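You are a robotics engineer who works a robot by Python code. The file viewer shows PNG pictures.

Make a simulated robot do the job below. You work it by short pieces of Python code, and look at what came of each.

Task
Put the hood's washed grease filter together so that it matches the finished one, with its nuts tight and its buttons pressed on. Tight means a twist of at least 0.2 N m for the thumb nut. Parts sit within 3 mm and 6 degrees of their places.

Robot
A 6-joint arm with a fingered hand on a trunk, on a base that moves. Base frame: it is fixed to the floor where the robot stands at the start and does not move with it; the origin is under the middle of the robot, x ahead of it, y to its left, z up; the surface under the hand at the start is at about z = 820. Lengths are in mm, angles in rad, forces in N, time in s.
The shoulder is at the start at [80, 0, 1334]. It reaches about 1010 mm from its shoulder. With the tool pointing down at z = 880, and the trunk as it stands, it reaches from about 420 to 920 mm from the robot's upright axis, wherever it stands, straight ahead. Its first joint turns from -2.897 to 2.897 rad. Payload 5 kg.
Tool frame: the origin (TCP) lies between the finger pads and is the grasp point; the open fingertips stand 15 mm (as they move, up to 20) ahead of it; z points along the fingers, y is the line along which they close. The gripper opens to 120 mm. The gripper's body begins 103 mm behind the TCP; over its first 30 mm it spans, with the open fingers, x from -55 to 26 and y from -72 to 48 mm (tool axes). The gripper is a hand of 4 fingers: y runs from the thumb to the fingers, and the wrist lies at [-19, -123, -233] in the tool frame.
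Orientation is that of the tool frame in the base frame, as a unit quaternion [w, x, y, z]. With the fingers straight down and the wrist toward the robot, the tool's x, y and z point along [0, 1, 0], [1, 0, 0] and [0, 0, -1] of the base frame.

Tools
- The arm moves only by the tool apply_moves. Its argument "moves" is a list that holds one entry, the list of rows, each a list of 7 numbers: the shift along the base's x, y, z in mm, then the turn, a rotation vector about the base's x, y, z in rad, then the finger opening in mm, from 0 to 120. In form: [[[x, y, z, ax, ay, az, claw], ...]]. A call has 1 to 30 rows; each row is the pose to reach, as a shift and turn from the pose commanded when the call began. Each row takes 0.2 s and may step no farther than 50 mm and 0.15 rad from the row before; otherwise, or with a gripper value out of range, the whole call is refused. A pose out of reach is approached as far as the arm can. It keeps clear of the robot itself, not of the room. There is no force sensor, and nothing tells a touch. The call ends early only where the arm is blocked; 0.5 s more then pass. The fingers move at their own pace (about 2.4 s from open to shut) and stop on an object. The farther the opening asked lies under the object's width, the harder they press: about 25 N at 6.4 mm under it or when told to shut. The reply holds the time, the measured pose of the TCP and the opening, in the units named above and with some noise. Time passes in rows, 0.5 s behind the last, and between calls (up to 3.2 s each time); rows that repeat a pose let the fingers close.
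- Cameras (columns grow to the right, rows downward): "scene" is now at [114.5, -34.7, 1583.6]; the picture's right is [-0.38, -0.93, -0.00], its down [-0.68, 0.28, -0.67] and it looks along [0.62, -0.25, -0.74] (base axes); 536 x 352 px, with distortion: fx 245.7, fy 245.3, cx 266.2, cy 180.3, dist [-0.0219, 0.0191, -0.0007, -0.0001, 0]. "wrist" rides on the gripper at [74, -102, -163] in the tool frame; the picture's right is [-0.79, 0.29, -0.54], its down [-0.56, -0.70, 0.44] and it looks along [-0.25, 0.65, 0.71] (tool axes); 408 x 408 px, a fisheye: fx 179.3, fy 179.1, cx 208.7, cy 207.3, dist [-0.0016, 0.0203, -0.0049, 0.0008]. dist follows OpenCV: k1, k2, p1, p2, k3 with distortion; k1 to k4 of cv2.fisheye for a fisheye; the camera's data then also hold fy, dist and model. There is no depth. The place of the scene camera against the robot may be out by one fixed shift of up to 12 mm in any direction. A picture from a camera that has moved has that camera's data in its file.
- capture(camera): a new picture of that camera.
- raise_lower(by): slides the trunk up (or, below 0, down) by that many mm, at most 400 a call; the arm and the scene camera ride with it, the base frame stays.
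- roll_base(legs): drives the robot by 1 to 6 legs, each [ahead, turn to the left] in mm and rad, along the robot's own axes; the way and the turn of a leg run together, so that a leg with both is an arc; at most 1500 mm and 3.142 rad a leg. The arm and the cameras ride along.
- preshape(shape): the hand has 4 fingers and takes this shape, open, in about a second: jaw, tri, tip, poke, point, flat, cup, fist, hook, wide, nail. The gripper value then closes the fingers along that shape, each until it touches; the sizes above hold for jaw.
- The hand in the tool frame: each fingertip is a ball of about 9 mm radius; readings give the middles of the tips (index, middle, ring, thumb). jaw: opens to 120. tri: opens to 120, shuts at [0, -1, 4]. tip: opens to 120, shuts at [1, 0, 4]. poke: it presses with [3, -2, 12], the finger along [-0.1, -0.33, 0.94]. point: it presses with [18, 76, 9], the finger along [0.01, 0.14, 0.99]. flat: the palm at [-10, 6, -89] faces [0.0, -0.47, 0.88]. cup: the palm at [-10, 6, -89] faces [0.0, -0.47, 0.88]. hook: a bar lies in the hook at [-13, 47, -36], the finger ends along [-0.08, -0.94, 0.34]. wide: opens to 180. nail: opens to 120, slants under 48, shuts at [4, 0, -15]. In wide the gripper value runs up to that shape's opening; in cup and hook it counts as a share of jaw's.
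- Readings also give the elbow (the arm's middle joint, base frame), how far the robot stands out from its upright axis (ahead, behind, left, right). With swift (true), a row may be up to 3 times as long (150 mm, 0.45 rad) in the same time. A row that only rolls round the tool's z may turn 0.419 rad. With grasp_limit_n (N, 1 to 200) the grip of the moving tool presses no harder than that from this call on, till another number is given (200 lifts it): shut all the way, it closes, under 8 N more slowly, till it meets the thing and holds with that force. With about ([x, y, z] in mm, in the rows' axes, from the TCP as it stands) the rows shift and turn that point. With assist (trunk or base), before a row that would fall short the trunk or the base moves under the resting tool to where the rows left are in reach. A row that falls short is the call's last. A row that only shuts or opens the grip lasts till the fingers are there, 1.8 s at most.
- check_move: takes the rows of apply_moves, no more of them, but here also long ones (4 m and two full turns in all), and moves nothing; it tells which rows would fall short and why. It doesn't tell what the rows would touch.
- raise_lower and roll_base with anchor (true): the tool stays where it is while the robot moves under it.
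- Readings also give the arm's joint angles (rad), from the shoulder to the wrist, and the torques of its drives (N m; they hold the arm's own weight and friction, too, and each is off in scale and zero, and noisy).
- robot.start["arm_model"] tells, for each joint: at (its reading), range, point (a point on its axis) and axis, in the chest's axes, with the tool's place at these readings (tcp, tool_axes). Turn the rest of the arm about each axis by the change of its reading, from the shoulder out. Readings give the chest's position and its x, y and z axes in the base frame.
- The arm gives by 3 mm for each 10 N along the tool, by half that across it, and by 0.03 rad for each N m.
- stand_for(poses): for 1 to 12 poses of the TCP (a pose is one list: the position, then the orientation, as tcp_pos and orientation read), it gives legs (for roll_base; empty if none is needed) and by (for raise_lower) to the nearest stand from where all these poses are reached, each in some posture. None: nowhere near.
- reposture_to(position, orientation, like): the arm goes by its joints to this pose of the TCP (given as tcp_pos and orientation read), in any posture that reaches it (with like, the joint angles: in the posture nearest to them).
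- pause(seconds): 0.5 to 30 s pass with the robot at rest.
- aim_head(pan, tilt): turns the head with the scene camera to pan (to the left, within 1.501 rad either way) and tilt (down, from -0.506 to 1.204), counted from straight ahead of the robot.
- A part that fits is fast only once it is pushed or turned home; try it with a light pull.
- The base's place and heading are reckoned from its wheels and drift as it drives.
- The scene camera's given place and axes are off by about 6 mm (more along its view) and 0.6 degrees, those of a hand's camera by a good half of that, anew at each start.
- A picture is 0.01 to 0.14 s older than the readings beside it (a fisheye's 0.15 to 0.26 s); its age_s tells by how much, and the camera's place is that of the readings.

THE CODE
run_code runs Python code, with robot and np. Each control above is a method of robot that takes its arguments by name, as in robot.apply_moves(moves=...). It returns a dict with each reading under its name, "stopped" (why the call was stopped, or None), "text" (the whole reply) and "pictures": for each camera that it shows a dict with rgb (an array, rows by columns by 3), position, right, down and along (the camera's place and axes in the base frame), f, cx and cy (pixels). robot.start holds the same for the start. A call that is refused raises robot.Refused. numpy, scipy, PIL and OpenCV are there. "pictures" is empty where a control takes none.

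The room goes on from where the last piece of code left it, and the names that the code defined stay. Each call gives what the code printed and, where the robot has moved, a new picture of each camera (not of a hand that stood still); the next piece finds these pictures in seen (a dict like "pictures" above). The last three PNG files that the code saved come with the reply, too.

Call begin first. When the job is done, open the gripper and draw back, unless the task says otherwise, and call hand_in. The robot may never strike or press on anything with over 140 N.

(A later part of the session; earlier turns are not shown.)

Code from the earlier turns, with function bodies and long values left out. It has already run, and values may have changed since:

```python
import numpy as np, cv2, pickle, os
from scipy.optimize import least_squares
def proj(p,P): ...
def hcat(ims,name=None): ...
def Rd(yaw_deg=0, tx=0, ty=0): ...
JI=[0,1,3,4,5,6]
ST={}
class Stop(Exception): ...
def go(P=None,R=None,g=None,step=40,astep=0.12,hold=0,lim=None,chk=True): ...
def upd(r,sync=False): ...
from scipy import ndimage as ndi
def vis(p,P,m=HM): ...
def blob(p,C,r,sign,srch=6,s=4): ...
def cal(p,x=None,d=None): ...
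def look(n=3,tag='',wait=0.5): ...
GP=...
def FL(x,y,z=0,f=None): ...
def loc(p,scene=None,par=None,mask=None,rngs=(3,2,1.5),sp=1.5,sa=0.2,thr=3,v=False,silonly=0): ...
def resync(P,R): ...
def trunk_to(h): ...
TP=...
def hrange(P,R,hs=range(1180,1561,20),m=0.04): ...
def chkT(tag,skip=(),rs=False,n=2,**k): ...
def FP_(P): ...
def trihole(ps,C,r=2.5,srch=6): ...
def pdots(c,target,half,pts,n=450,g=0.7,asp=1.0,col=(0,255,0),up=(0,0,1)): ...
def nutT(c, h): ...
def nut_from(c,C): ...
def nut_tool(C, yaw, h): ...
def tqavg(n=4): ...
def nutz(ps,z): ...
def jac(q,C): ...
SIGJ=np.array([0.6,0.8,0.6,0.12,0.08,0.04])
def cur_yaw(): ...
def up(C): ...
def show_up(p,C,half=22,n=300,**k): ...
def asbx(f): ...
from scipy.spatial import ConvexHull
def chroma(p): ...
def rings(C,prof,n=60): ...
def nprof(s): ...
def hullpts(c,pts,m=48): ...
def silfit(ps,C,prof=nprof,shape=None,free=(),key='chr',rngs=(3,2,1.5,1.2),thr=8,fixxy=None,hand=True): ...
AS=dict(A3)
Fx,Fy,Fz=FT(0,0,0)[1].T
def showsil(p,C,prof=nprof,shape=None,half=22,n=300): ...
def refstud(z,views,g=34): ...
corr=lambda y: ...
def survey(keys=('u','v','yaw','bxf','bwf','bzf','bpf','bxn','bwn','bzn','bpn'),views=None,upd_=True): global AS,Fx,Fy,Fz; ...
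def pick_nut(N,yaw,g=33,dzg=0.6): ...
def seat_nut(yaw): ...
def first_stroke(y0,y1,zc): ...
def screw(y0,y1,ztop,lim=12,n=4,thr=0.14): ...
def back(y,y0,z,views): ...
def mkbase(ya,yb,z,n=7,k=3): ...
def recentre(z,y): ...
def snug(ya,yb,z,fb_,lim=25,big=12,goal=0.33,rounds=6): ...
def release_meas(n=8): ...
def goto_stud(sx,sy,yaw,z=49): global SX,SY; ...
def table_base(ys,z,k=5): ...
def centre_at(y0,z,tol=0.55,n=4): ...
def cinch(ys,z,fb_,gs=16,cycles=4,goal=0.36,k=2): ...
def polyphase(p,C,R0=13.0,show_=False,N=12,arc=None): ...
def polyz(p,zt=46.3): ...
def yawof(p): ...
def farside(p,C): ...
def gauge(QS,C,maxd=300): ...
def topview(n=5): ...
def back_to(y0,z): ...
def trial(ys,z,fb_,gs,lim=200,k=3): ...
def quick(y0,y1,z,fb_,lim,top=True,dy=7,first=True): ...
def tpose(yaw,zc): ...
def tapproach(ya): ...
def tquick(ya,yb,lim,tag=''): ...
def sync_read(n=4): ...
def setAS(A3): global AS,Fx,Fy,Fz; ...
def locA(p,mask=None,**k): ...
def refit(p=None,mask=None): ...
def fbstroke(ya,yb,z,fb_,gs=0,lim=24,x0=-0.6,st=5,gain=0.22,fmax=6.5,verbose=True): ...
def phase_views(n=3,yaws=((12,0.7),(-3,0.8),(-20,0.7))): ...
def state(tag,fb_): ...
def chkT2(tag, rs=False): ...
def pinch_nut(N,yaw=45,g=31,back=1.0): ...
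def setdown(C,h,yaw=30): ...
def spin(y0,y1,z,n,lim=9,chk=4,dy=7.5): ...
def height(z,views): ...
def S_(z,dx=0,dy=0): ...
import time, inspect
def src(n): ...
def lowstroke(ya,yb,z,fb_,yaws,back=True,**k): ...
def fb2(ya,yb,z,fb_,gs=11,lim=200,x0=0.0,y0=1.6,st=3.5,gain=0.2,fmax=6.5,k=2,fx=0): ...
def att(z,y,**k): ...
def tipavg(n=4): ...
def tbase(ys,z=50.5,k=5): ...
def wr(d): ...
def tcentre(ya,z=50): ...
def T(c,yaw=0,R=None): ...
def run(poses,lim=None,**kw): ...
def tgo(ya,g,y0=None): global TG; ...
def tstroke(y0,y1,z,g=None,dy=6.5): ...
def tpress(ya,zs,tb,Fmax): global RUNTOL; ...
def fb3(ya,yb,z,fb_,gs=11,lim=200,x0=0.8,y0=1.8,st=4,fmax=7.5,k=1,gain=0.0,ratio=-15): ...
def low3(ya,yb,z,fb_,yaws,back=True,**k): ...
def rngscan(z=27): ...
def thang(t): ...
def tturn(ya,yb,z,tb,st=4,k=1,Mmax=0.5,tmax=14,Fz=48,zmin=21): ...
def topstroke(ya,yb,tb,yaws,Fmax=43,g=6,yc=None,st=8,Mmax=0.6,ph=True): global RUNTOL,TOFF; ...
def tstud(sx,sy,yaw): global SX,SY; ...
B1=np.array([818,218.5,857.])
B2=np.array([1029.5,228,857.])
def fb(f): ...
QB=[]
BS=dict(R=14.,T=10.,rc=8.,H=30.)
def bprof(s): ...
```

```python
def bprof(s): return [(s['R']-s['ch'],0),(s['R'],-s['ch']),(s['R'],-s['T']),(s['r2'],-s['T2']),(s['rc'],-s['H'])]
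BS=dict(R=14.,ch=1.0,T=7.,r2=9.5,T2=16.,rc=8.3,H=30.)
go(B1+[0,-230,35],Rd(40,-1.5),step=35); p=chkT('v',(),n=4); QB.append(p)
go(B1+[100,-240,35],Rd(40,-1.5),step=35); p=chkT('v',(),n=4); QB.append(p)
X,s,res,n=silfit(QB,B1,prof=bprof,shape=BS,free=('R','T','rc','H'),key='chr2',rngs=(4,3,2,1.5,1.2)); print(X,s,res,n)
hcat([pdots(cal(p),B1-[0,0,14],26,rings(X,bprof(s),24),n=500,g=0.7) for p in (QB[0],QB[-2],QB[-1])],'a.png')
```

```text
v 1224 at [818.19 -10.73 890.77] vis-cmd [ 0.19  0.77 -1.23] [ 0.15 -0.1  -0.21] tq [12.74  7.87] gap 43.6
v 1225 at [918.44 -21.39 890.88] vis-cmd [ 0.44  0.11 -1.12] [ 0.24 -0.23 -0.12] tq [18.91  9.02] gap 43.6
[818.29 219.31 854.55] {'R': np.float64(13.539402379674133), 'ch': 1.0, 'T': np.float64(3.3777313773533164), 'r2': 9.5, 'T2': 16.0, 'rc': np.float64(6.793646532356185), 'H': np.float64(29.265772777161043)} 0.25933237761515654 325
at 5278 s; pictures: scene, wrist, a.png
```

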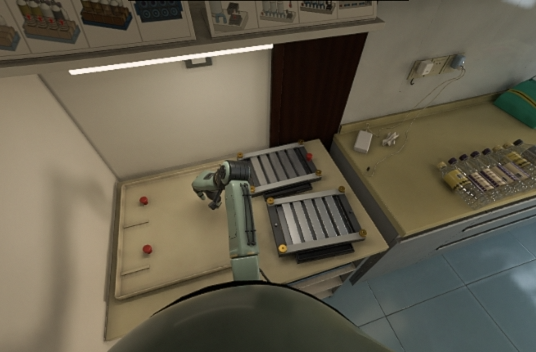

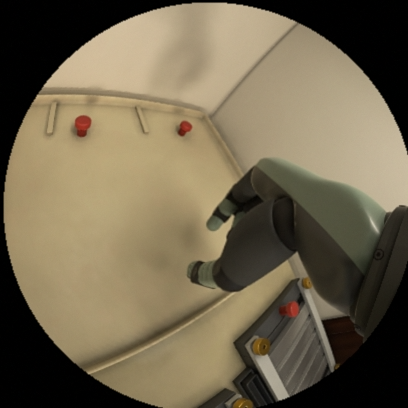

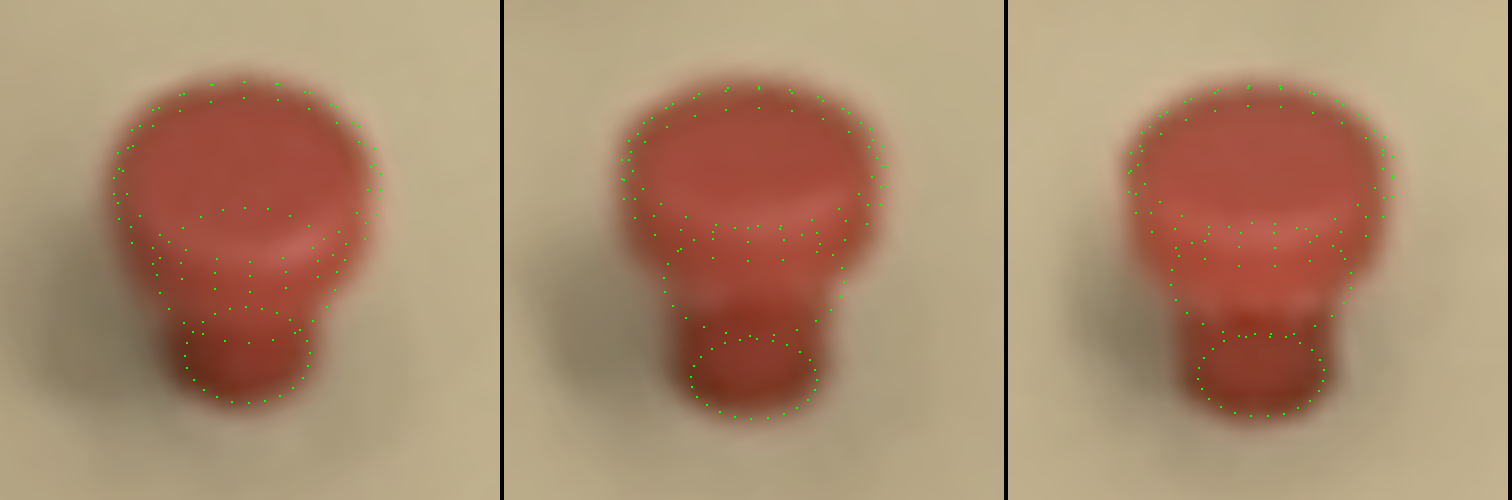

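```python
from matplotlib_stub import * if False else None
```

```text
Traceback (most recent call last):
  File "code285", line 1
    from matplotlib_stub import * if False else None
                                  ^^
SyntaxError: invalid syntax
at 5278 s; pictures: none, as the robot has not moved
```

```python
def bparts(t,s,n=48):
    o=np.zeros(3); H=rings(o,[(s['R']-s['ch'],0),(s['R'],-s['ch']),(s['R'],-s['T']+s['ch']),(s['R']-s['ch'],-s['T'])],n); S=rings(o,[(s['rc'],-s['T']),(s['rc'],-s['H']+0.6),(s['rc']-0.6,-s['H'])],n)
    return [Q@t[1].T+t[0] for Q in (H,S)]
def inhull(uv,q,m=0.0):
    h=ConvexHull(uv); return (q@h.equations[:,:2].T+h.equations[:,2]).max(1)<m
def bfit(ps,pose,x0,shape,free=(),rngs=(3,2,1.5,1.2),thr=10,prior=None,key='chr2',lo=28):
    # pose(x,c) -> (origin,R) of the button's top middle for picture data c
    shape=dict(shape); n=len(x0); x=np.r_[x0,[shape[k] for k in free]].astype(float); cs=[cal(p) for p in ps]
    def pts(x,c): s=dict(shape); s.update(zip(free,x[n:])); return bparts(pose(x[:n],c),s)
    for rng in rngs:
        M=[]
        for p,c in zip(ps,cs):
            PP=pts(x,c); UV=[proj(c,Q) for Q in PP]
            for j,Pn in enumerate(PP):
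                a,b,t,nm=hullpts(c,Pn,m=48 if j==0 else 36); uv=proj(c,Pn[a]*(1-t[:,None])+Pn[b]*t[:,None]); keep=~inhull(UV[1-j],uv,1.3)
                o=np.arange(-rng-1.0,rng+1.01,0.25); Q=uv[:,None]+nm[:,None]*o[None,:,None]
                pr=ndi.map_coordinates(chroma(p)[key],[Q[...,1],Q[...,0]],order=3,mode='nearest'); d=pr[:,:-8]-pr[:,8:]; oo=o[4:-4]
                i=d.argmax(1); r=np.arange(len(i)); ok=keep&(i>0)&(i<len(oo)-1)&(d[r,i]>thr); i=np.clip(i,1,len(oo)-2)
                A,B_,C_=d[r,i-1],d[r,i],d[r,i+1]; off=oo[i]+0.25*np.clip(0.5*(A-C_)/(A-2*B_+C_-1e-9),-1,1)
                q=uv+nm*off[:,None]
                if 'occ' in p: ok&=ndi.map_coordinates(p['occ'].astype(float),[q[:,1],q[:,0]],order=0,mode='nearest')<0.5
                M.append((c,j,a[ok],b[ok],t[ok],nm[ok],q[ok]))
        def f(x):
            r=[]; cache={}
            for c,j,a,b,t,nm,q in M:
                if not len(a): continue
                if id(c) not in cache: cache[id(c)]=pts(x,c)
                Pn=cache[id(c)][j]; r.append(((proj(c,Pn[a]*(1-t[:,None])+Pn[b]*t[:,None])-q)*nm).sum(1))
            r=np.concatenate(r)
            if prior is not None: r=np.r_[r,(x[:n]-np.array(x0))/np.array(prior)*0.3]
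            return r
        s=least_squares(f,x,loss='cauchy',f_scale=0.35); x=s.x
    shape.update(zip(free,x[n:])); return x[:n],shape,round(float(np.median(np.abs(s.fun))),2),len(s.fun)
upr=lambda x,c:(np.array(x[:3]),np.eye(3))
BS=dict(R=14.,ch=1.2,T=10.,rc=8.5,H=30.)
X,s,res,n=bfit(QB,upr,B1,BS,free=('R','T','rc','H'),rngs=(4,3,2,1.5,1.2)); print(X,{k:round(float(v),2) for k,v in s.items()},res,n)
def bshow(p,t,s=None,half=26,n=400,up=(0,0,1)): return pdots(cal(p),t[0]-t[1][:,2]*14,half,np.vstack(bparts(t,s or BS,24)),n=n,g=0.7,up=up)
hcat([bshow(p,upr(X,0),s) for p in (QB[0],QB[3],QB[-2],QB[-1])],'a.png')
```

```text
[818.34 219.37 854.76] {'R': 13.47, 'ch': 1.2, 'T': 7.97, 'rc': 7.66, 'H': 28.87} 0.24 335
at 5278 s; pictures: a.png
```

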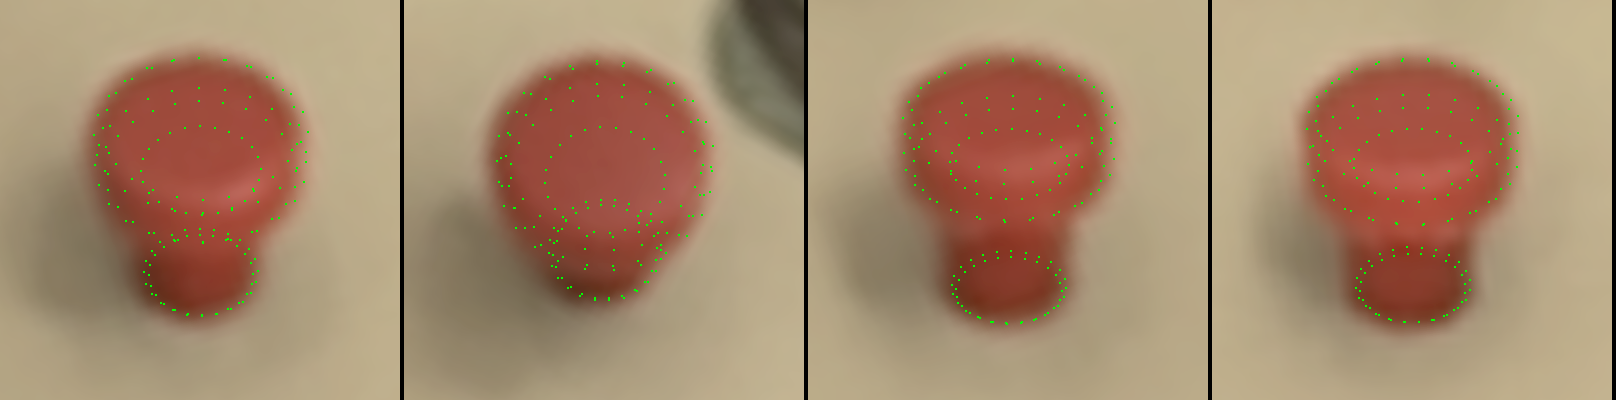

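```python
BS=dict(s); B1=np.array([818.3,219.4,855.0])
def btnT(c,h): return nutT(c,h)
def approach_btn(B,yaw,g=37):
    Rg=Rd(yaw,-1.5); o=-(Rg@np.array([0.4,0.5,0]))*[1,1,0]
    go(B+o+[0,0,55],Rg,g=g,step=25); p=chkT('55',(),rs=True)
    go(B+o+[0,0,24],Rg,step=7); p1=chkT('24',(),rs=True)
    X,_,res,n=bfit([p,p1],upr,B,BS,prior=(3,3,0.1)); print('button',X,res,n)
    if np.linalg.norm(X-B)>3: raise Stop('button not there')
    B=np.r_[(X[:2]*2+B[:2])/3,B[2]]
    go(B+o+[0,0,12],Rg,step=4); p=chkT('12',())
    go(B+o+[0,0,5],Rg,step=2); p=chkT('5',())
    if cal(p)['P'][2]-ST['cP'][2]>1.8: raise Stop('blocked')
    go(B+o+[0,0,0.8],Rg,step=1.5); p2=chkT('low',())
    X,_,res,n=bfit([p2],upr,B,BS,prior=(3,3,0.1)); h=nut_from(cal(p2),X); print({k:round(float(v),2) for k,v in h.items()},res,n,ST['tips'][[0,3]].round(1).ravel())
    return B,p2,h
B1,p2,h=approach_btn(B1,30)
hcat([bshow(p2,btnT(cal(p2),h),half=50,n=700)],'a.png')
```

```text
55 1226 at [820.41 219.6  910.07] vis-cmd [2.34 0.8  0.07] [-0.06 -0.12 -0.13] tq [15.26  8.89] gap 35.9
24 1227 at [817.14 219.24 879.13] vis-cmd [-0.93  0.43  0.13] [-0.03 -0.16 -0.11] tq [14.97  8.8 ] gap 35.9
button [818.65 219.51 855.01] 0.15 83
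12 1228 at [817.67 218.49 867.28] vis-cmd [-0.63 -0.39  0.28] [ 0.08  0.33 -0.05] tq [15.32  9.16] gap 35.9
5 1229 at [818.21 218.89 860.12] vis-cmd [-0.1   0.02  0.12] [ 0.12  0.35 -0.03] tq [14.77  9.58] gap 35.9
low 1230 at [818.   218.91 855.93] vis-cmd [-0.31  0.04  0.13] [ 0.09  0.39 -0.05] tq [14.51  8.92] gap 35.9
{'x': 0.64, 'y': 0.12, 'z': 0.9, 'rx': 1.21, 'ry': -0.27} 0.18 51 [  0.3  27.2   5.1   0.4 -29.    3.6]
at 5287 s; pictures: scene, wrist, a.png
```

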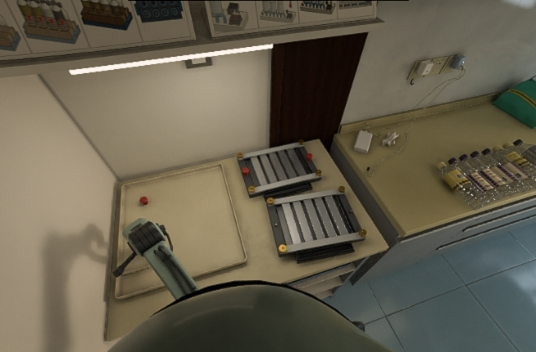

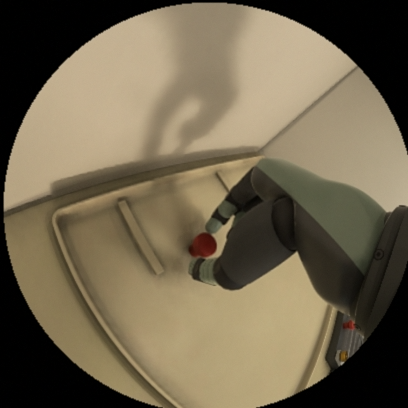

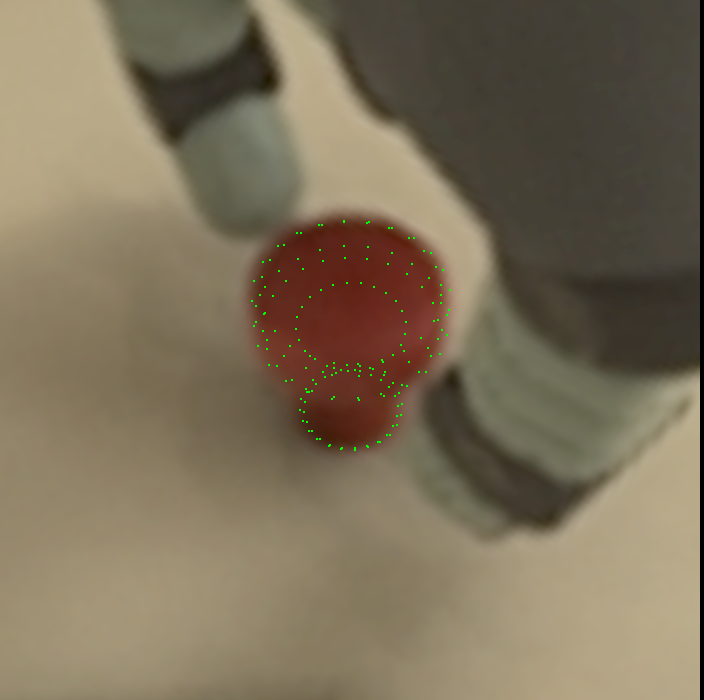

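```python
def hpose(x,c): return nutT(c,dict(x=x[0],y=x[1],z=x[2],rx=x[3],ry=x[4]))
def hfit(ps,h,prior=(2,2,0.3,4,4),rngs=(3,2,1.5,1.2)):
    x,_,res,n=bfit(ps,hpose,[h[k] for k in ('x','y','z','rx','ry')],BS,prior=prior,rngs=rngs); return dict(zip(('x','y','z','rx','ry'),map(float,x))),res,n
def hp(h): return ' '.join('%s=%.2f'%kv for kv in h.items())
def close_btn(h):
    go(ST['cP']+[0,0,-0.6],step=1); h=dict(h); h['z']-=0.6
    go(g=0,lim=8,hold=3); pc=chkT('closed',(),n=3); h1,res,n=hfit([pc],h); print(hp(h1),res,n,ST['tips'][[0,3]].round(1).ravel())
    go(ST['cP']+[0,0,10],step=3); go(ST['cP']+[-3,-10,50],step=10); pl=look(n=4); h2,res,n=hfit([pl],h1); print(hp(h2),res,n,ST['gap'])
    hcat([bshow(q,btnT(cal(q),hh),half=32,n=600) for q,hh in ((pc,h1),(pl,h2))],'a.png'); return h2
hB=close_btn(h)
```

```text
closed 1231 at [817.97 218.82 855.86] vis-cmd [-0.33 -0.06  0.66] [ 0.12  0.35 -0.08] tq [14.67  8.72] gap 22.0
x=0.35 y=0.91 z=0.01 rx=2.34 ry=0.49 0.15 40 [  0.1  19.8   4.6  -0.8 -20.5   2.5]
x=-0.35 y=1.09 z=-0.13 rx=3.87 ry=3.02 0.13 40 22.0
at 5293 s; pictures: scene, wrist, a.png
```

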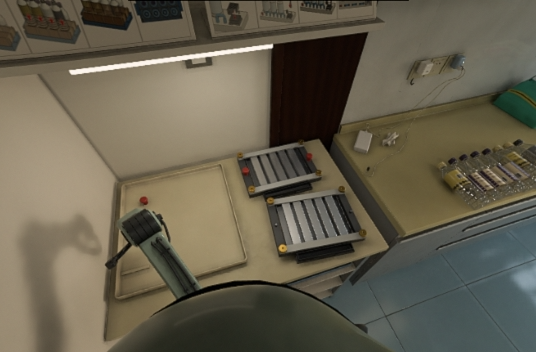

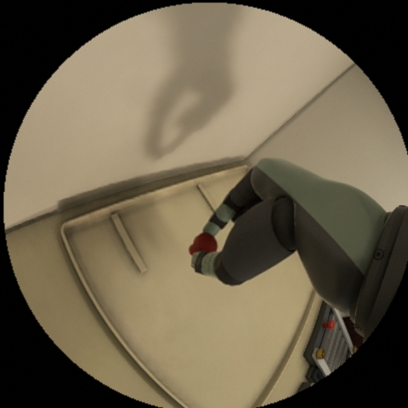

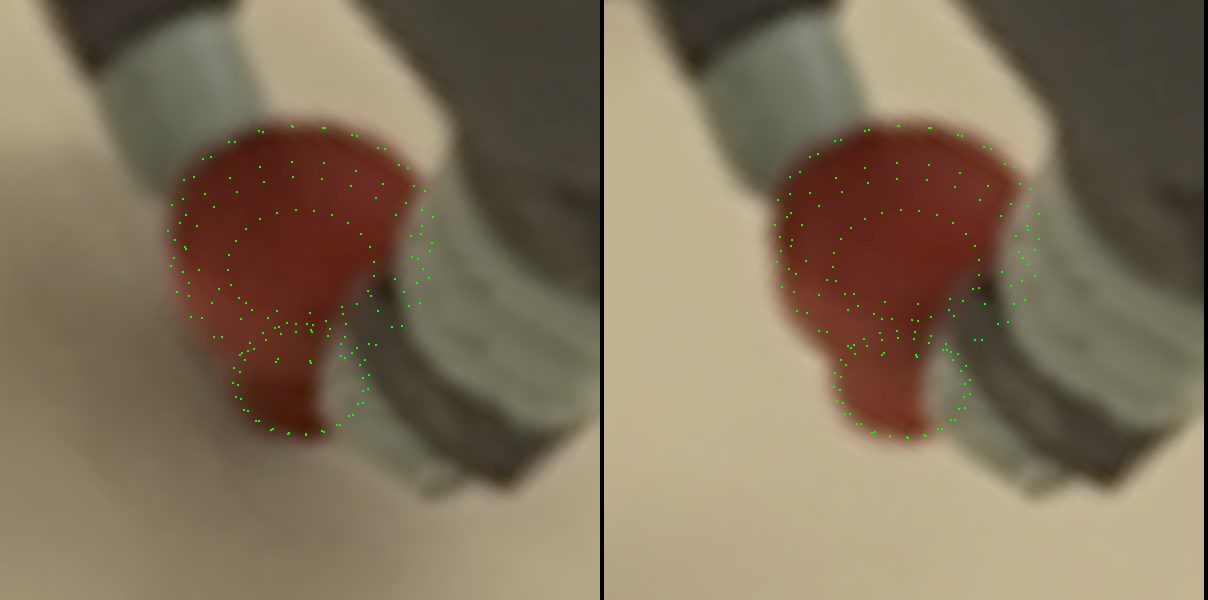

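```python
hB=dict(x=0.1,y=1.0,z=0.2,rx=3.0,ry=1.5)
go(ST['cP']*[1,1,0]+[0,0,935],step=12)
QP=[]
for P,yw in [(FL(40,170,112),25),(FL(90,60,108),0),(FL(20,80,108),-15),(FL(190,130,112),10),(FL(290,110,112),10)]:
    go(P,Rd(yw,-1.5),step=30); p=look(n=3); 
    try: locA(p)
    except Stop: print('doubt')
    QP.append(p); hh,res,n=hfit([p],hB); print(hp(hh),res,n)
Cg=FL(0,146,52,GP)
hcat([pdots(cal(p),FL(0,146,30),25,rings(FL(0,146,36),[(4.5,0),(4.5,-14)],20),n=330,g=0.6) for p in QP[:4]],'a.png')
qs=[p for p in QP if vis(cal(p),rings(Cg,[(15,0),(15,-10)],8)).all()]
X,_,res,n=bfit(qs,upr,Cg,BS,rngs=(4,3,2,1.5,1.2)); print('finished left button',X-Cg+[0,0,52],res,n,len(qs))
hcat([bshow(p,upr(X,0),n=330) for p in qs],'b.png')
```

```text
x=0.00 y=0.41 z=0.08 rx=1.66 ry=2.79 0.12 41
x=0.78 y=0.24 z=0.13 rx=0.61 ry=2.37 0.12 34
x=1.32 y=-2.06 z=-4.07 rx=2.30 ry=3.14 0.16 41
x=3.26 y=-5.52 z=-7.49 rx=-1.37 ry=1.15 0.09 41
x=3.04 y=-5.03 z=-7.21 rx=0.42 ry=1.05 0.09 41
finished left button [-0.41  0.08 52.73] 0.18 193 4
at 5306 s; pictures: scene, wrist, a.png, b.png
```

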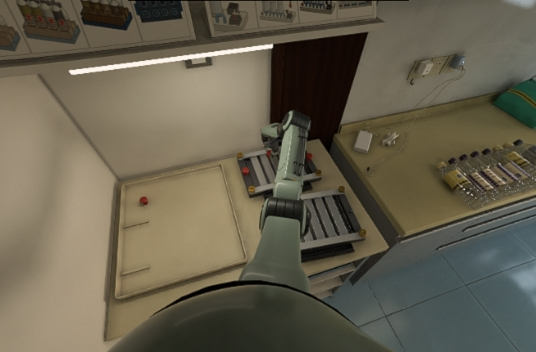

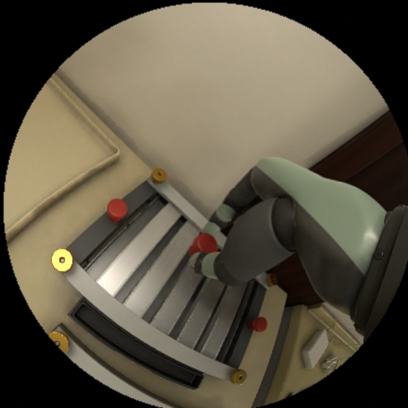

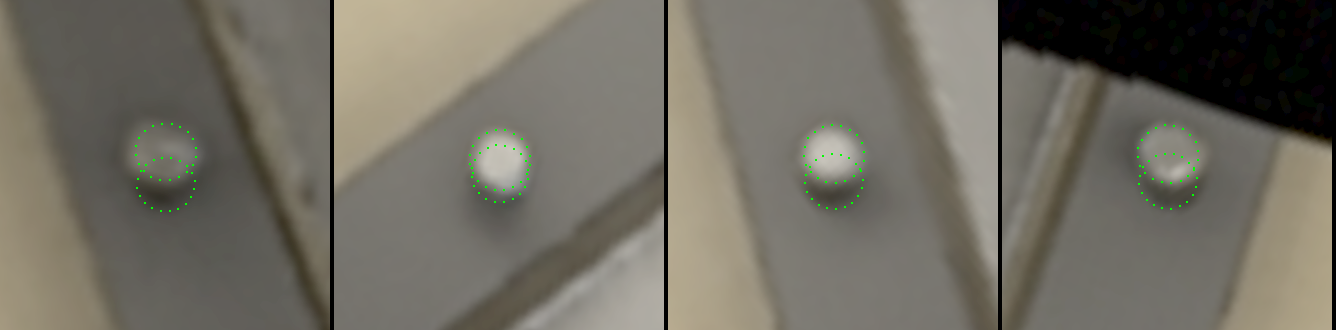

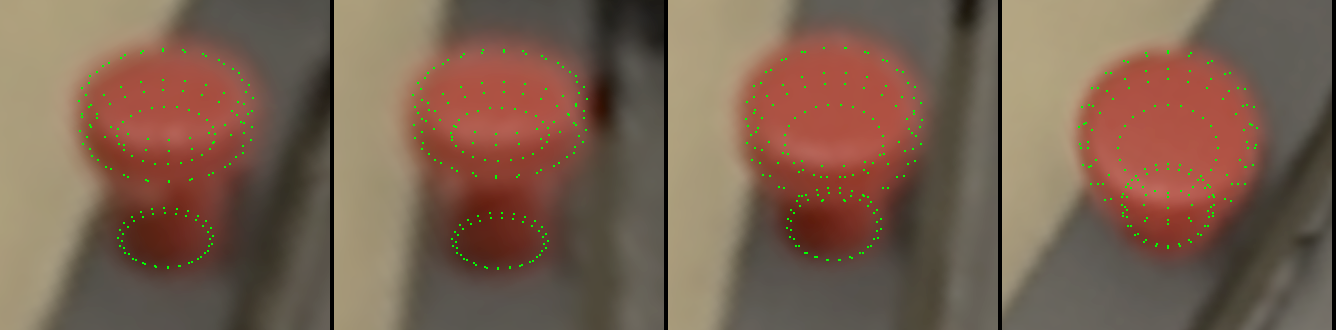

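```python
def hfit(ps,h,prior=(3,3,5,5),rngs=(3,2,1.5,1.2),freeR=True):
    z=h['z']; pose=lambda x,c:nutT(c,dict(x=x[0],y=x[1],z=z,rx=x[2],ry=x[3]))
    x,s,res,n=bfit(ps,pose,[h[k] for k in ('x','y','rx','ry')],BS,free=('R',) if freeR else (),prior=prior,rngs=rngs); return dict(x=float(x[0]),y=float(x[1]),z=z,rx=float(x[2]),ry=float(x[3])),res,n
def botoff(h): return np.array([h['x']+29*np.sin(np.radians(h['ry'])),h['y']-29*np.sin(np.radians(h['rx']))])
ims=[]
for p in QP:
    hh,res,n=hfit([p],hB); print(hp(hh),'bottom',botoff(hh).round(2),res,n); c=cal(p); ims.append(bshow(p,btnT(c,hB),half=28,n=320,up=-c['R'][:,2]))
hcat(ims,'a.png')
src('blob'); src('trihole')
for sgn in (1,):
    X,r=trihole(QP[:4],FL(0,146,36),srch=3) if False else (None,None)
```

```text
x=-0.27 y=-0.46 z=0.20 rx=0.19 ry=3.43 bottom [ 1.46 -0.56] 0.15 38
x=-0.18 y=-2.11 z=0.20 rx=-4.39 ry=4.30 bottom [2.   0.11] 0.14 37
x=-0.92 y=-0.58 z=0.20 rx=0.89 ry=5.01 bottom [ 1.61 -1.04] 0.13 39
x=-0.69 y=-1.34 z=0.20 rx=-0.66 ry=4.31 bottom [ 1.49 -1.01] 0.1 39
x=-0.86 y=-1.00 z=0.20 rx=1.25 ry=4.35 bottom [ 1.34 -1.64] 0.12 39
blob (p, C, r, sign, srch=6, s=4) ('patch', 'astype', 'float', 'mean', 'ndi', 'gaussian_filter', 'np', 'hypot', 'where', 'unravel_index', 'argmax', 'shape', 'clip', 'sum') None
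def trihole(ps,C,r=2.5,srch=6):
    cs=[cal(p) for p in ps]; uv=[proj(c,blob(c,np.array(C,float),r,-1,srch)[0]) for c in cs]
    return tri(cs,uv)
at 5306 s; pictures: a.png
```

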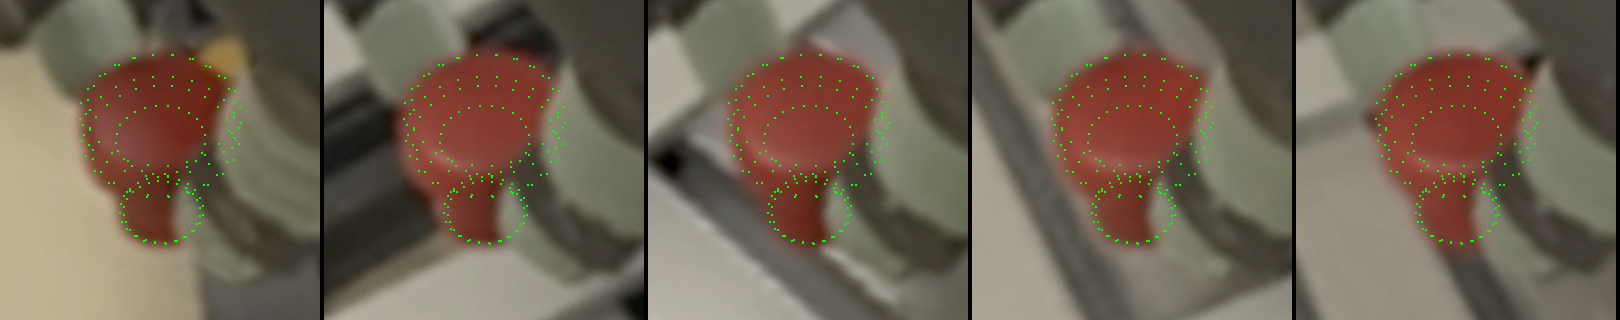

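```python
hB=dict(x=0.1,y=0.9,z=0.2,rx=2.8,ry=1.8)
PY=146; POFF=np.zeros(2)
def PIN(z): return FL(POFF[0],PY+POFF[1],z)
def atb(z,yaw,**k): return go(*nut_tool(PIN(z),yaw,hB),**k)
def bnow(n=3):
    p=look(n=n); P,R=locA(p); c=cal(p); t=nutT(c,hB); bot=FP_(t[0]-t[1][:,2]*29.5)-[POFF[0],PY+POFF[1],0]; return p,P,R,bot
def bview(p,half=30,n=380):
    c=cal(p); t=nutT(c,hB); return pdots(c,t[0]-t[1][:,2]*22,half,np.vstack(bparts(t,BS,24)+[rings(PIN(36),[(4.5,0),(4.5,-14)],16)]),n=n,g=0.7)
go(FL(60,140,115),Rd(10,-1.5),step=30)
atb(95,10,step=20); p,P,R,bot=bnow(); print(P-ST['cP'],bot); resync(P,R); ims=[bview(p)]
b_,s_=blob(cal(p),PIN(36),4,1,3); print('pin',FP_(b_),s_)
atb(80,10,step=6); p,P,R,bot=bnow(); print(P-ST['cP'],bot); resync(ST['cP']+(P-ST['cP'])*0.7,ST['cR']); ims.append(bview(p))
b_,s_=blob(cal(p),PIN(36),4,1,3); print('pin',FP_(b_),s_)
for i in range(4):
    atb(69,10,step=3); p,P,R,bot=bnow(); print(P-ST['cP'],bot)
    if np.abs(bot[:2]).max()<0.35: break
    resync(ST['cP']+(Fx*bot[0]+Fy*bot[1]+Fz*(bot[2]-39.5))*0.6,ST['cR'])
ims.append(bview(p)); hcat(ims,'a.png')
```

```text
[-1.43  0.06  0.32] [-1.55  0.01 65.81]
pin [ -0.36 147.73  36.  ] 6.442726301949548
[ 0.18 -0.52 -0.24] [ 0.31 -0.42 50.26]
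pin [ -1.32 147.32  36.  ] 7.4017969631685645
[0.64 0.03 0.82] [ 0.71  0.16 40.32]
[-0.3  0.3 -0.5] [-0.24  0.33 39.01]
at 5315 s; pictures: scene, wrist, a.png
```

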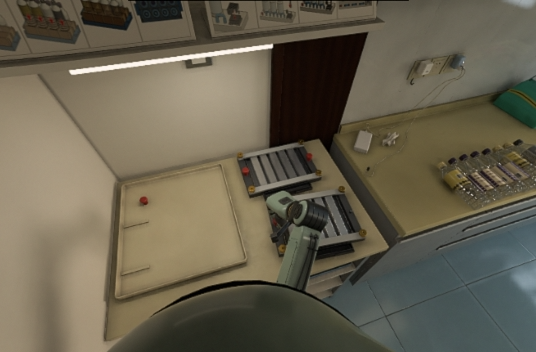

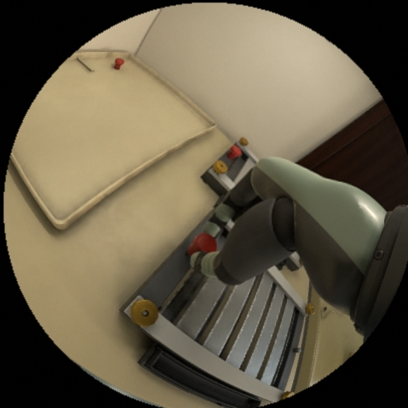

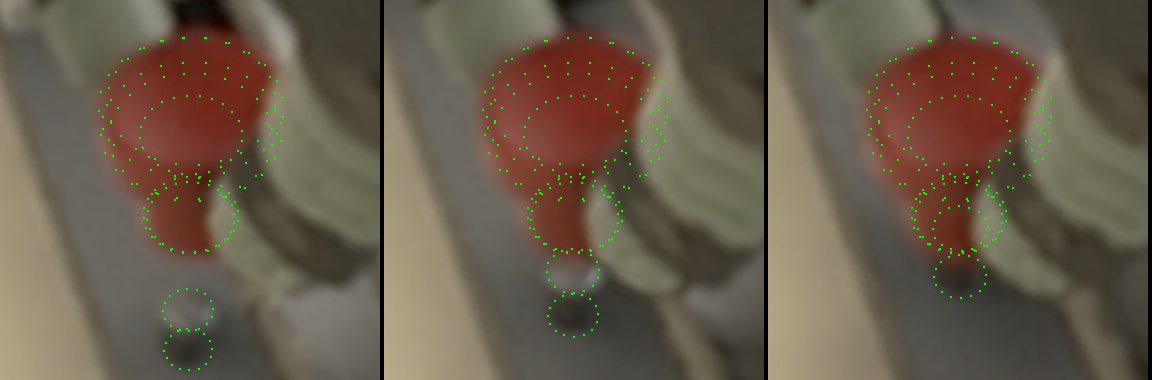

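```python
for p in QP[1:3]:
    b_,s_=blob(cal(p),PIN(36),4.2,1,3); print('pin',FP_(b_),s_)
b0=tqavg(4)[JI]
def wrz(d):
    J=jac(ST['q'],PIN(40)); W=np.diag(1/SIGJ**2); Pm=np.diag(1/np.array([15,15,60,0.1,0.1,0.1])**2)
    w=np.linalg.solve(J.T@W@J+Pm,J.T@W@d); return ST['R'].T@w[:3]
ims=[]
for zc in (67,65.5,64,62.5,61,59.5,58):
    atb(zc,10,step=1.5); p,P,R,bot=bnow(2); hh,res,n=hfit([p],hB); F=wrz(tqavg(2)[JI]-b0)
    print(zc,'bottom',bot.round(1),'dz %.1f'%(bot[2]+29.5-zc),'inhand',botoff(hh).round(1),'%.1f %.1f'%(hh['x'],hh['y']),'F',F.round(1),ST['gap']); ims.append(bview(p,n=220))
    if bot[2]+29.5-zc>1.3 or F[2]>5: break
hcat(ims,'a.png')
```

```text
pin [  0.22 145.75  36.  ] 32.9093582464712
pin [  0.08 146.36  36.  ] 31.85090029770096
67 bottom [-0.1  0.2 37.3] dz -0.2 inhand [ 2.3 -1.6] -0.2 -1.7 F [-0.1 -0.3 -0.5] 25.0
65.5 bottom [ 0.1  0.1 35.5] dz -0.5 inhand [ 2.5 -0.1] -0.6 -0.4 F [-0.1 -0.   0. ] 25.0
64 bottom [ 0.1 -0.  34.5] dz 0.0 inhand [2.6 0. ] -0.7 -0.4 F [-0.2  0.5  0.7] 25.0
62.5 bottom [-0.3 -0.1 33.2] dz 0.2 inhand [ 2.8 -0.4] -0.9 -1.2 F [-0.2  0.1  0.4] 23.1
61 bottom [-0.  -0.1 31.8] dz 0.3 inhand [ 2.3 -1.1] -0.9 -1.4 F [-0.1  0.2  0.5] 23.1
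59.5 bottom [-0.  -0.1 29.9] dz -0.1 inhand [ 2.6 -0.8] -0.7 -1.2 F [-0.3  0.6  0.6] 23.1
58 bottom [ 0.1  0.4 28.4] dz -0.1 inhand [ 2.3 -1. ] -0.8 -1.7 F [-0.4  0.6  0.4] 23.1
at 5331 s; pictures: scene, wrist, a.png
```

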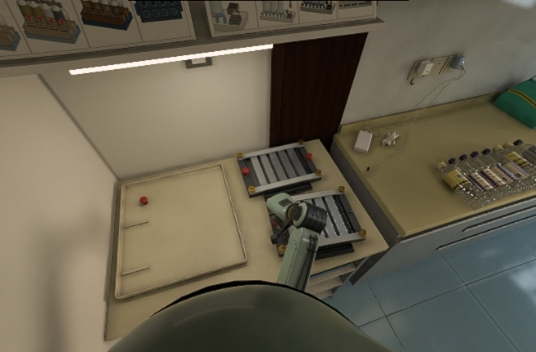

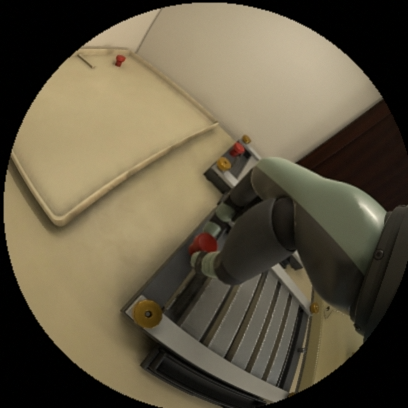

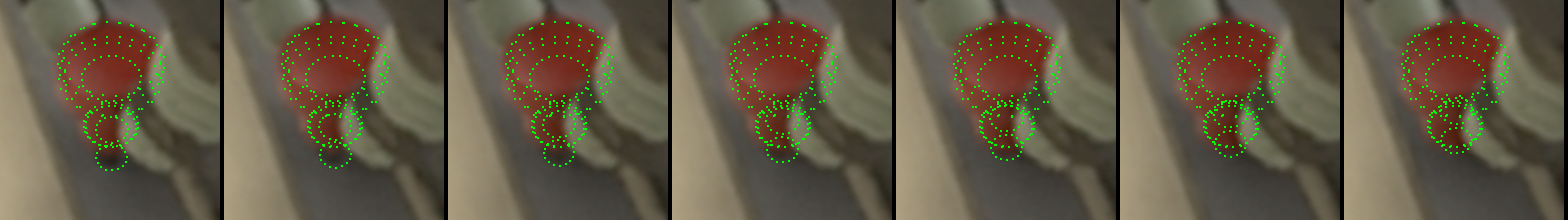

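```python
def bdown(zs,yaw,b0):
    ims=[]
    for zc in zs:
        atb(zc,yaw,step=1.5); p,P,R,bot=bnow(2); hh,res,n=hfit([p],hB); F=wrz(tqavg(2)[JI]-b0)
        print(zc,'bottom',bot.round(1),'dz %.1f'%(bot[2]+29.5-zc),'inhand',botoff(hh).round(1),'%.1f %.1f'%(hh['x'],hh['y']),'F',F.round(1),ST['gap']); c=cal(p); t=nutT(c,hB)
        ims.append(pdots(c,t[0]-t[1][:,2]*18,26,np.vstack(bparts(t,BS,12)),n=260,g=0.7))
        if bot[2]+29.5-zc>1.5 or F[2]>4.5: break
    hcat(ims[-6:],'a.png'); return zc
zc=bdown((56.5,55,53.8,52.6,51.6),10,b0)
```

```text
56.5 bottom [ 0.1  0.3 27.2] dz 0.2 inhand [ 2.4 -0.9] -0.8 -1.8 F [-0.4  0.1 -0.2] 21.7
55 bottom [-0.1  0.3 25.1] dz -0.4 inhand [ 2.1 -0.6] -1.0 -1.0 F [-0.2  0.1 -0.6] 22.5
53.8 bottom [-0.1  0.4 24. ] dz -0.3 inhand [ 1.9 -0.7] -0.9 -1.1 F [-0.2 -0.6 -0.6] 22.5
52.6 bottom [-0.1  0.3 22.8] dz -0.3 inhand [ 1.7 -0.2] -0.7 -1.1 F [-0.1 -0.1 -0.1] 22.5
51.6 bottom [-0.1  0.3 22.1] dz -0.0 inhand [1.5 0.2] -0.6 -1.0 F [-0.1 -0.3  0.7] 22.7
at 5341 s; pictures: scene, wrist, a.png
```

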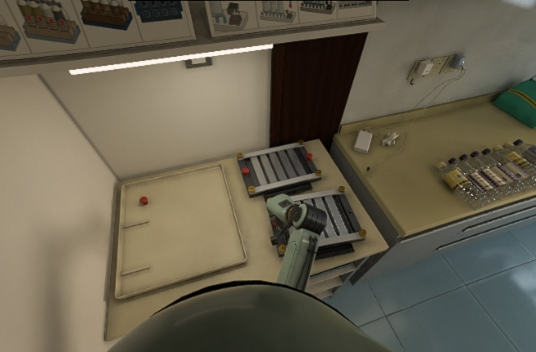

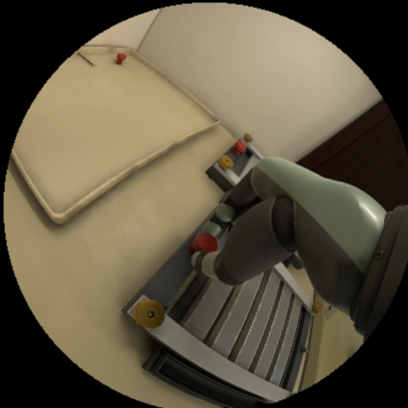

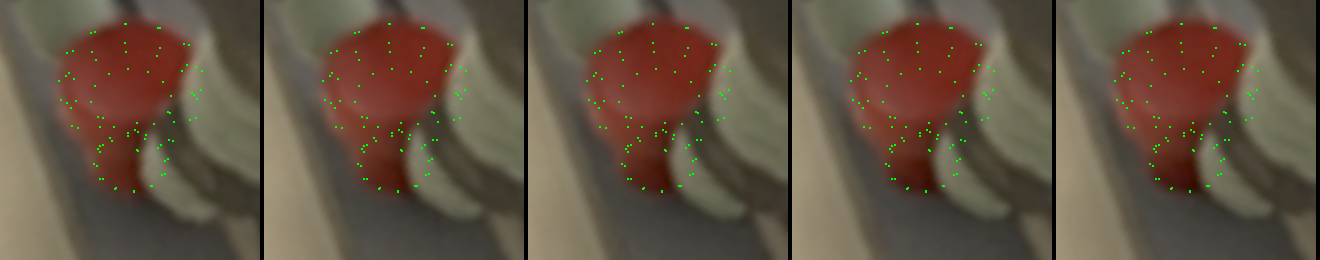

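```python
zc=bdown((50.6,49.6),10,b0)
go(g=38,hold=2); go(ST['cP']+[0,0,12],step=3); go(ST['cP']+[0,0,30],step=8)
def bgauge(views=None,C=None):
    C=PIN(52.5) if C is None else C; qs=[]
    for off,yw in views or [((10,0,52),15),((70,-90,50),0),((-20,-130,48),25),((-40,-40,50),-5)]:
        go(C+Fx*off[0]+Fy*off[1]*np.sign(PY)+[0,0,off[2]],Rd(yw,-1.5),step=30); p=look(n=3)
        try: locA(p)
        except Stop: print('doubt')
        if vis(cal(p),rings(C,[(15,0),(15,-10)],8)).all(): qs.append(p)
    X,_,res,n=bfit(qs,upr,C,BS,rngs=(4,3,2,1.5,1.2)); print('button at',FP_(X).round(2),res,n,len(qs))
    hcat([bshow(p,upr(X,0),n=330) for p in qs],'b.png'); return X,qs
X,qs=bgauge()
```

```text
50.6 bottom [-0.1  0.3 21.9] dz 0.8 inhand [ 1.7 -0.1] -0.8 -0.5 F [ 0.5 -0.9  2.7] 22.8
49.6 bottom [ 0.1 -0.  21.6] dz 1.5 inhand [ 1.9 -0.4] -0.9 -0.8 F [ 0.5 -0.4  4.5] 22.8
button at [  0.39 145.47  51.97] 0.18 135 3
at 5356 s; pictures: scene, wrist, a.png, b.png
```

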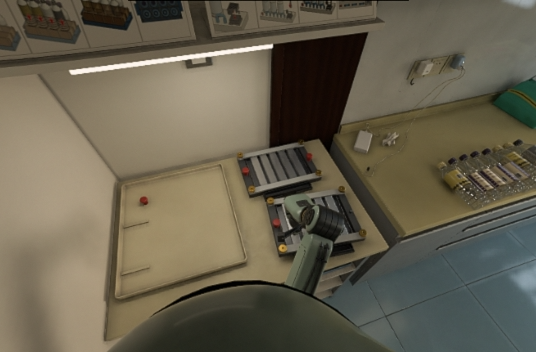

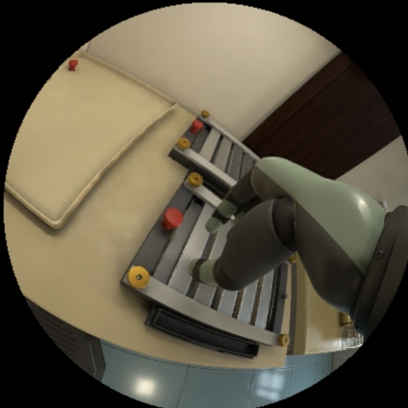

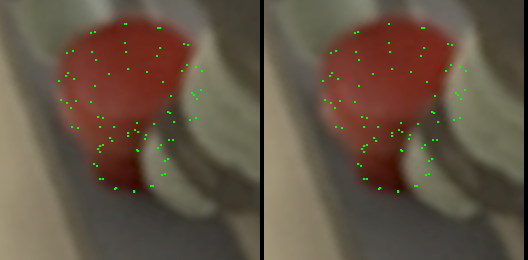

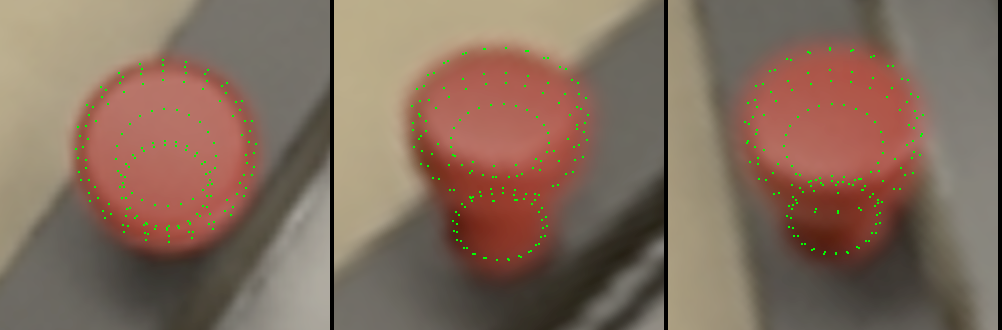

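```python
go(ST['cP']*[1,1,0]+[0,0,935],step=12)
B2=np.array([1029.5,228,855.0]); QB2=[]
for P,yw in [(B2+[-120,-200,65],20),(B2+[-30,-110,60],20),(B2+[20,-30,65],35)]:
    go(P,Rd(yw,-1.5),g=37,step=35); p=chkT('v',(),n=3); QB2.append(p)
X,_,res,n=bfit(QB2,upr,B2,BS,rngs=(6,4,3,2,1.5,1.2)); print(X,res,n)
hcat([bshow(p,upr(X,0),n=330) for p in QB2],'b.png')
B2=np.r_[X[:2],855.0]
```

```text
v 1260 at [909.68  26.02 917.57] vis-cmd [ 0.18 -1.98 -2.43] [-0.35 -0.01 -0.03] tq [16.84  8.57] gap 36.7
v 1261 at [999.88 117.04 913.21] vis-cmd [ 0.38 -0.96 -1.79] [-0.43 -0.11 -0.03] tq [23.26  9.25] gap 36.8
v 1262 at [1050.68  197.69  918.48] vis-cmd [ 1.18 -0.31 -1.52] [-0.27  0.11  0.23] tq [27.92  8.93] gap 37.0
[1031.91  229.2   853.68] 0.11 144
at 5363 s; pictures: scene, wrist, b.png
```

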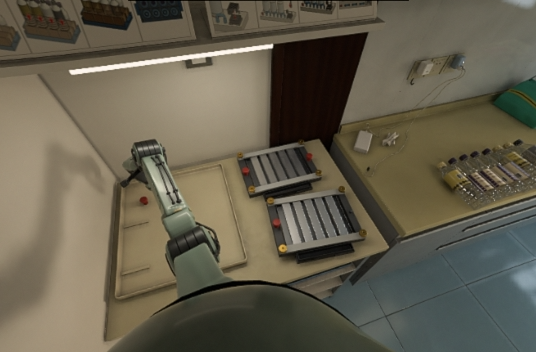

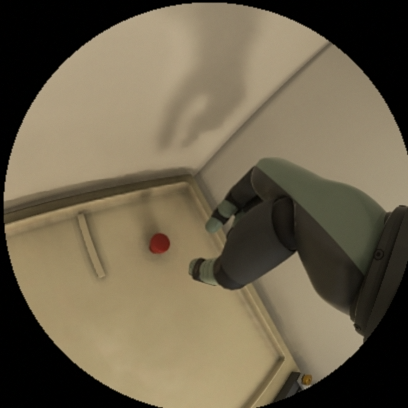

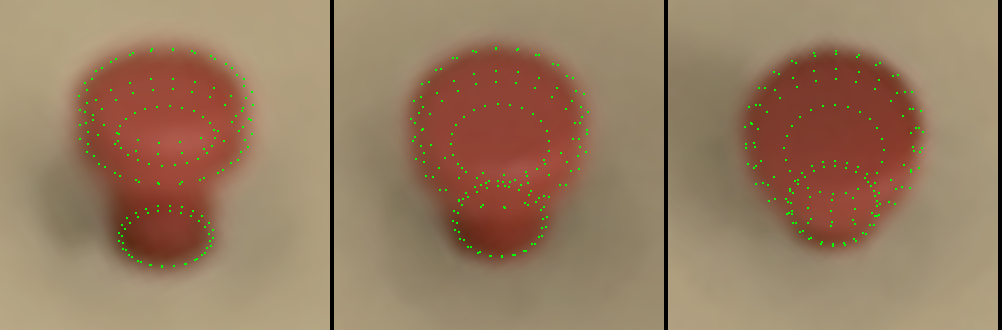

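```python
B2=np.array([1031.7,229.2,854.2])
B2,p2,h=approach_btn(B2,35)
hcat([bshow(p2,btnT(cal(p2),h),half=50,n=700)],'a.png')
```

```text
55 1263 at [1030.99  226.85  907.93] vis-cmd [-0.53 -1.74 -1.27] [-0.34  0.07  0.23] tq [27.94  8.98] gap 37.0
24 1264 at [1032.55  229.13  878.63] vis-cmd [1.03 0.54 0.43] [ 0.14  0.01 -0.25] tq [27.17  9.16] gap 37.0
button [1031.38  228.32  854.23] 0.32 86
12 1265 at [1031.51  228.33  866.49] vis-cmd [0.2  0.33 0.29] [0.25 0.01 0.2 ] tq [27.21  8.6 ] gap 37.0
5 1266 at [1031.7   228.14  859.35] vis-cmd [0.39 0.14 0.15] [ 0.26 -0.05  0.19] tq [27.03  9.31] gap 37.0
low 1267 at [1031.28  228.63  854.95] vis-cmd [-0.02  0.63 -0.05] [0.24 0.01 0.18] tq [27.86  9.29] gap 37.0
{'x': -0.89, 'y': 0.28, 'z': 0.69, 'rx': 1.63, 'ry': -0.21} 0.3 50 [  0.9  27.9   5.9   0.4 -28.9   3.8]
at 5370 s; pictures: scene, wrist, a.png
```

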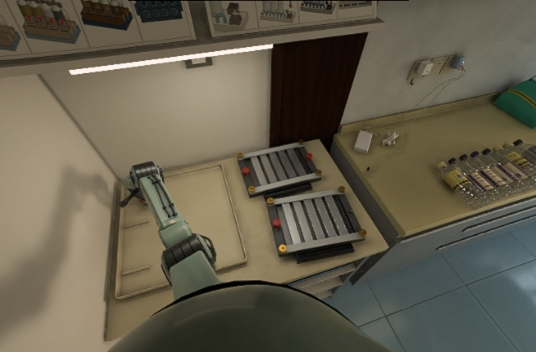

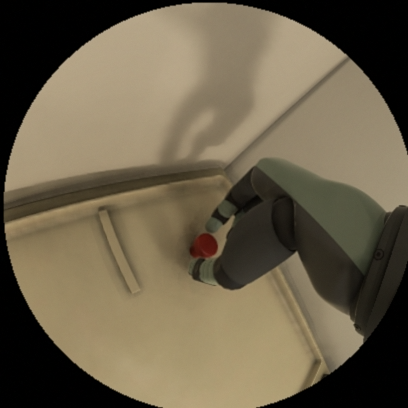

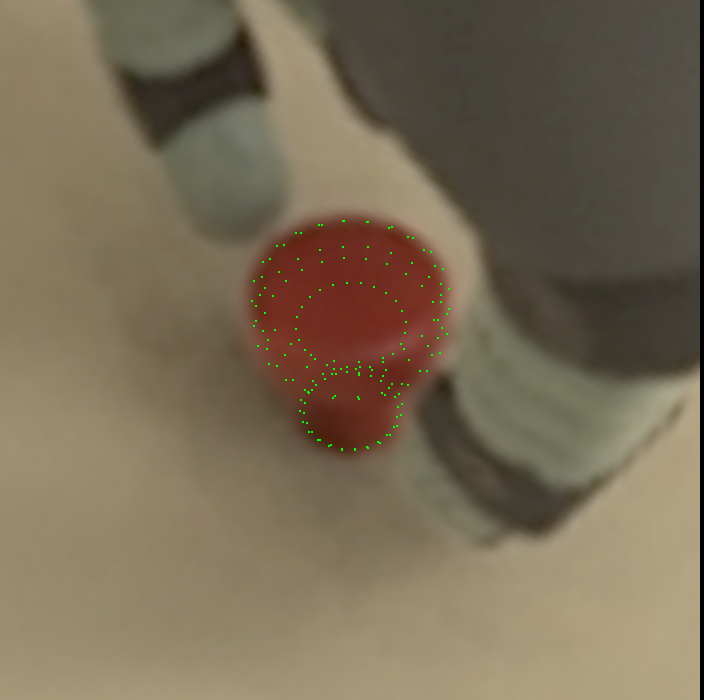

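```python
go(ST['cP']+ST['cR']@np.array([-1.1,0,0]),step=1); p2=chkT('low',(),n=3)
X,_,res,n=bfit([p2],upr,B2,BS,prior=(3,3,0.02)); h=nut_from(cal(p2),X); print(hp(h),X)
if abs(h['x']-0.4)>0.9: raise Stop('off')
h2=close_btn(h); print(botoff(h2))
```

```text
low 1268 at [1032.01  227.34  855.3 ] vis-cmd [0.07 0.24 0.3 ] [ 0.25 -0.    0.21] tq [27.67  9.05] gap 37.0
x=0.37 y=0.70 z=1.12 rx=1.65 ry=-0.21 [1032.39  228.06  854.2 ]
closed 1269 at [1032.    227.31  854.72] vis-cmd [0.07 0.21 0.32] [0.25 0.02 0.2 ] tq [27.68  9.29] gap 24.2
x=0.64 y=1.68 z=0.52 rx=1.76 ry=3.00 0.13 40 [  2.   22.1   5.3   0.  -20.2   2.4]
x=0.52 y=0.94 z=0.52 rx=0.62 ry=4.27 0.18 39 24.5
[2.68 0.63]
at 5378 s; pictures: scene, wrist, a.png
```

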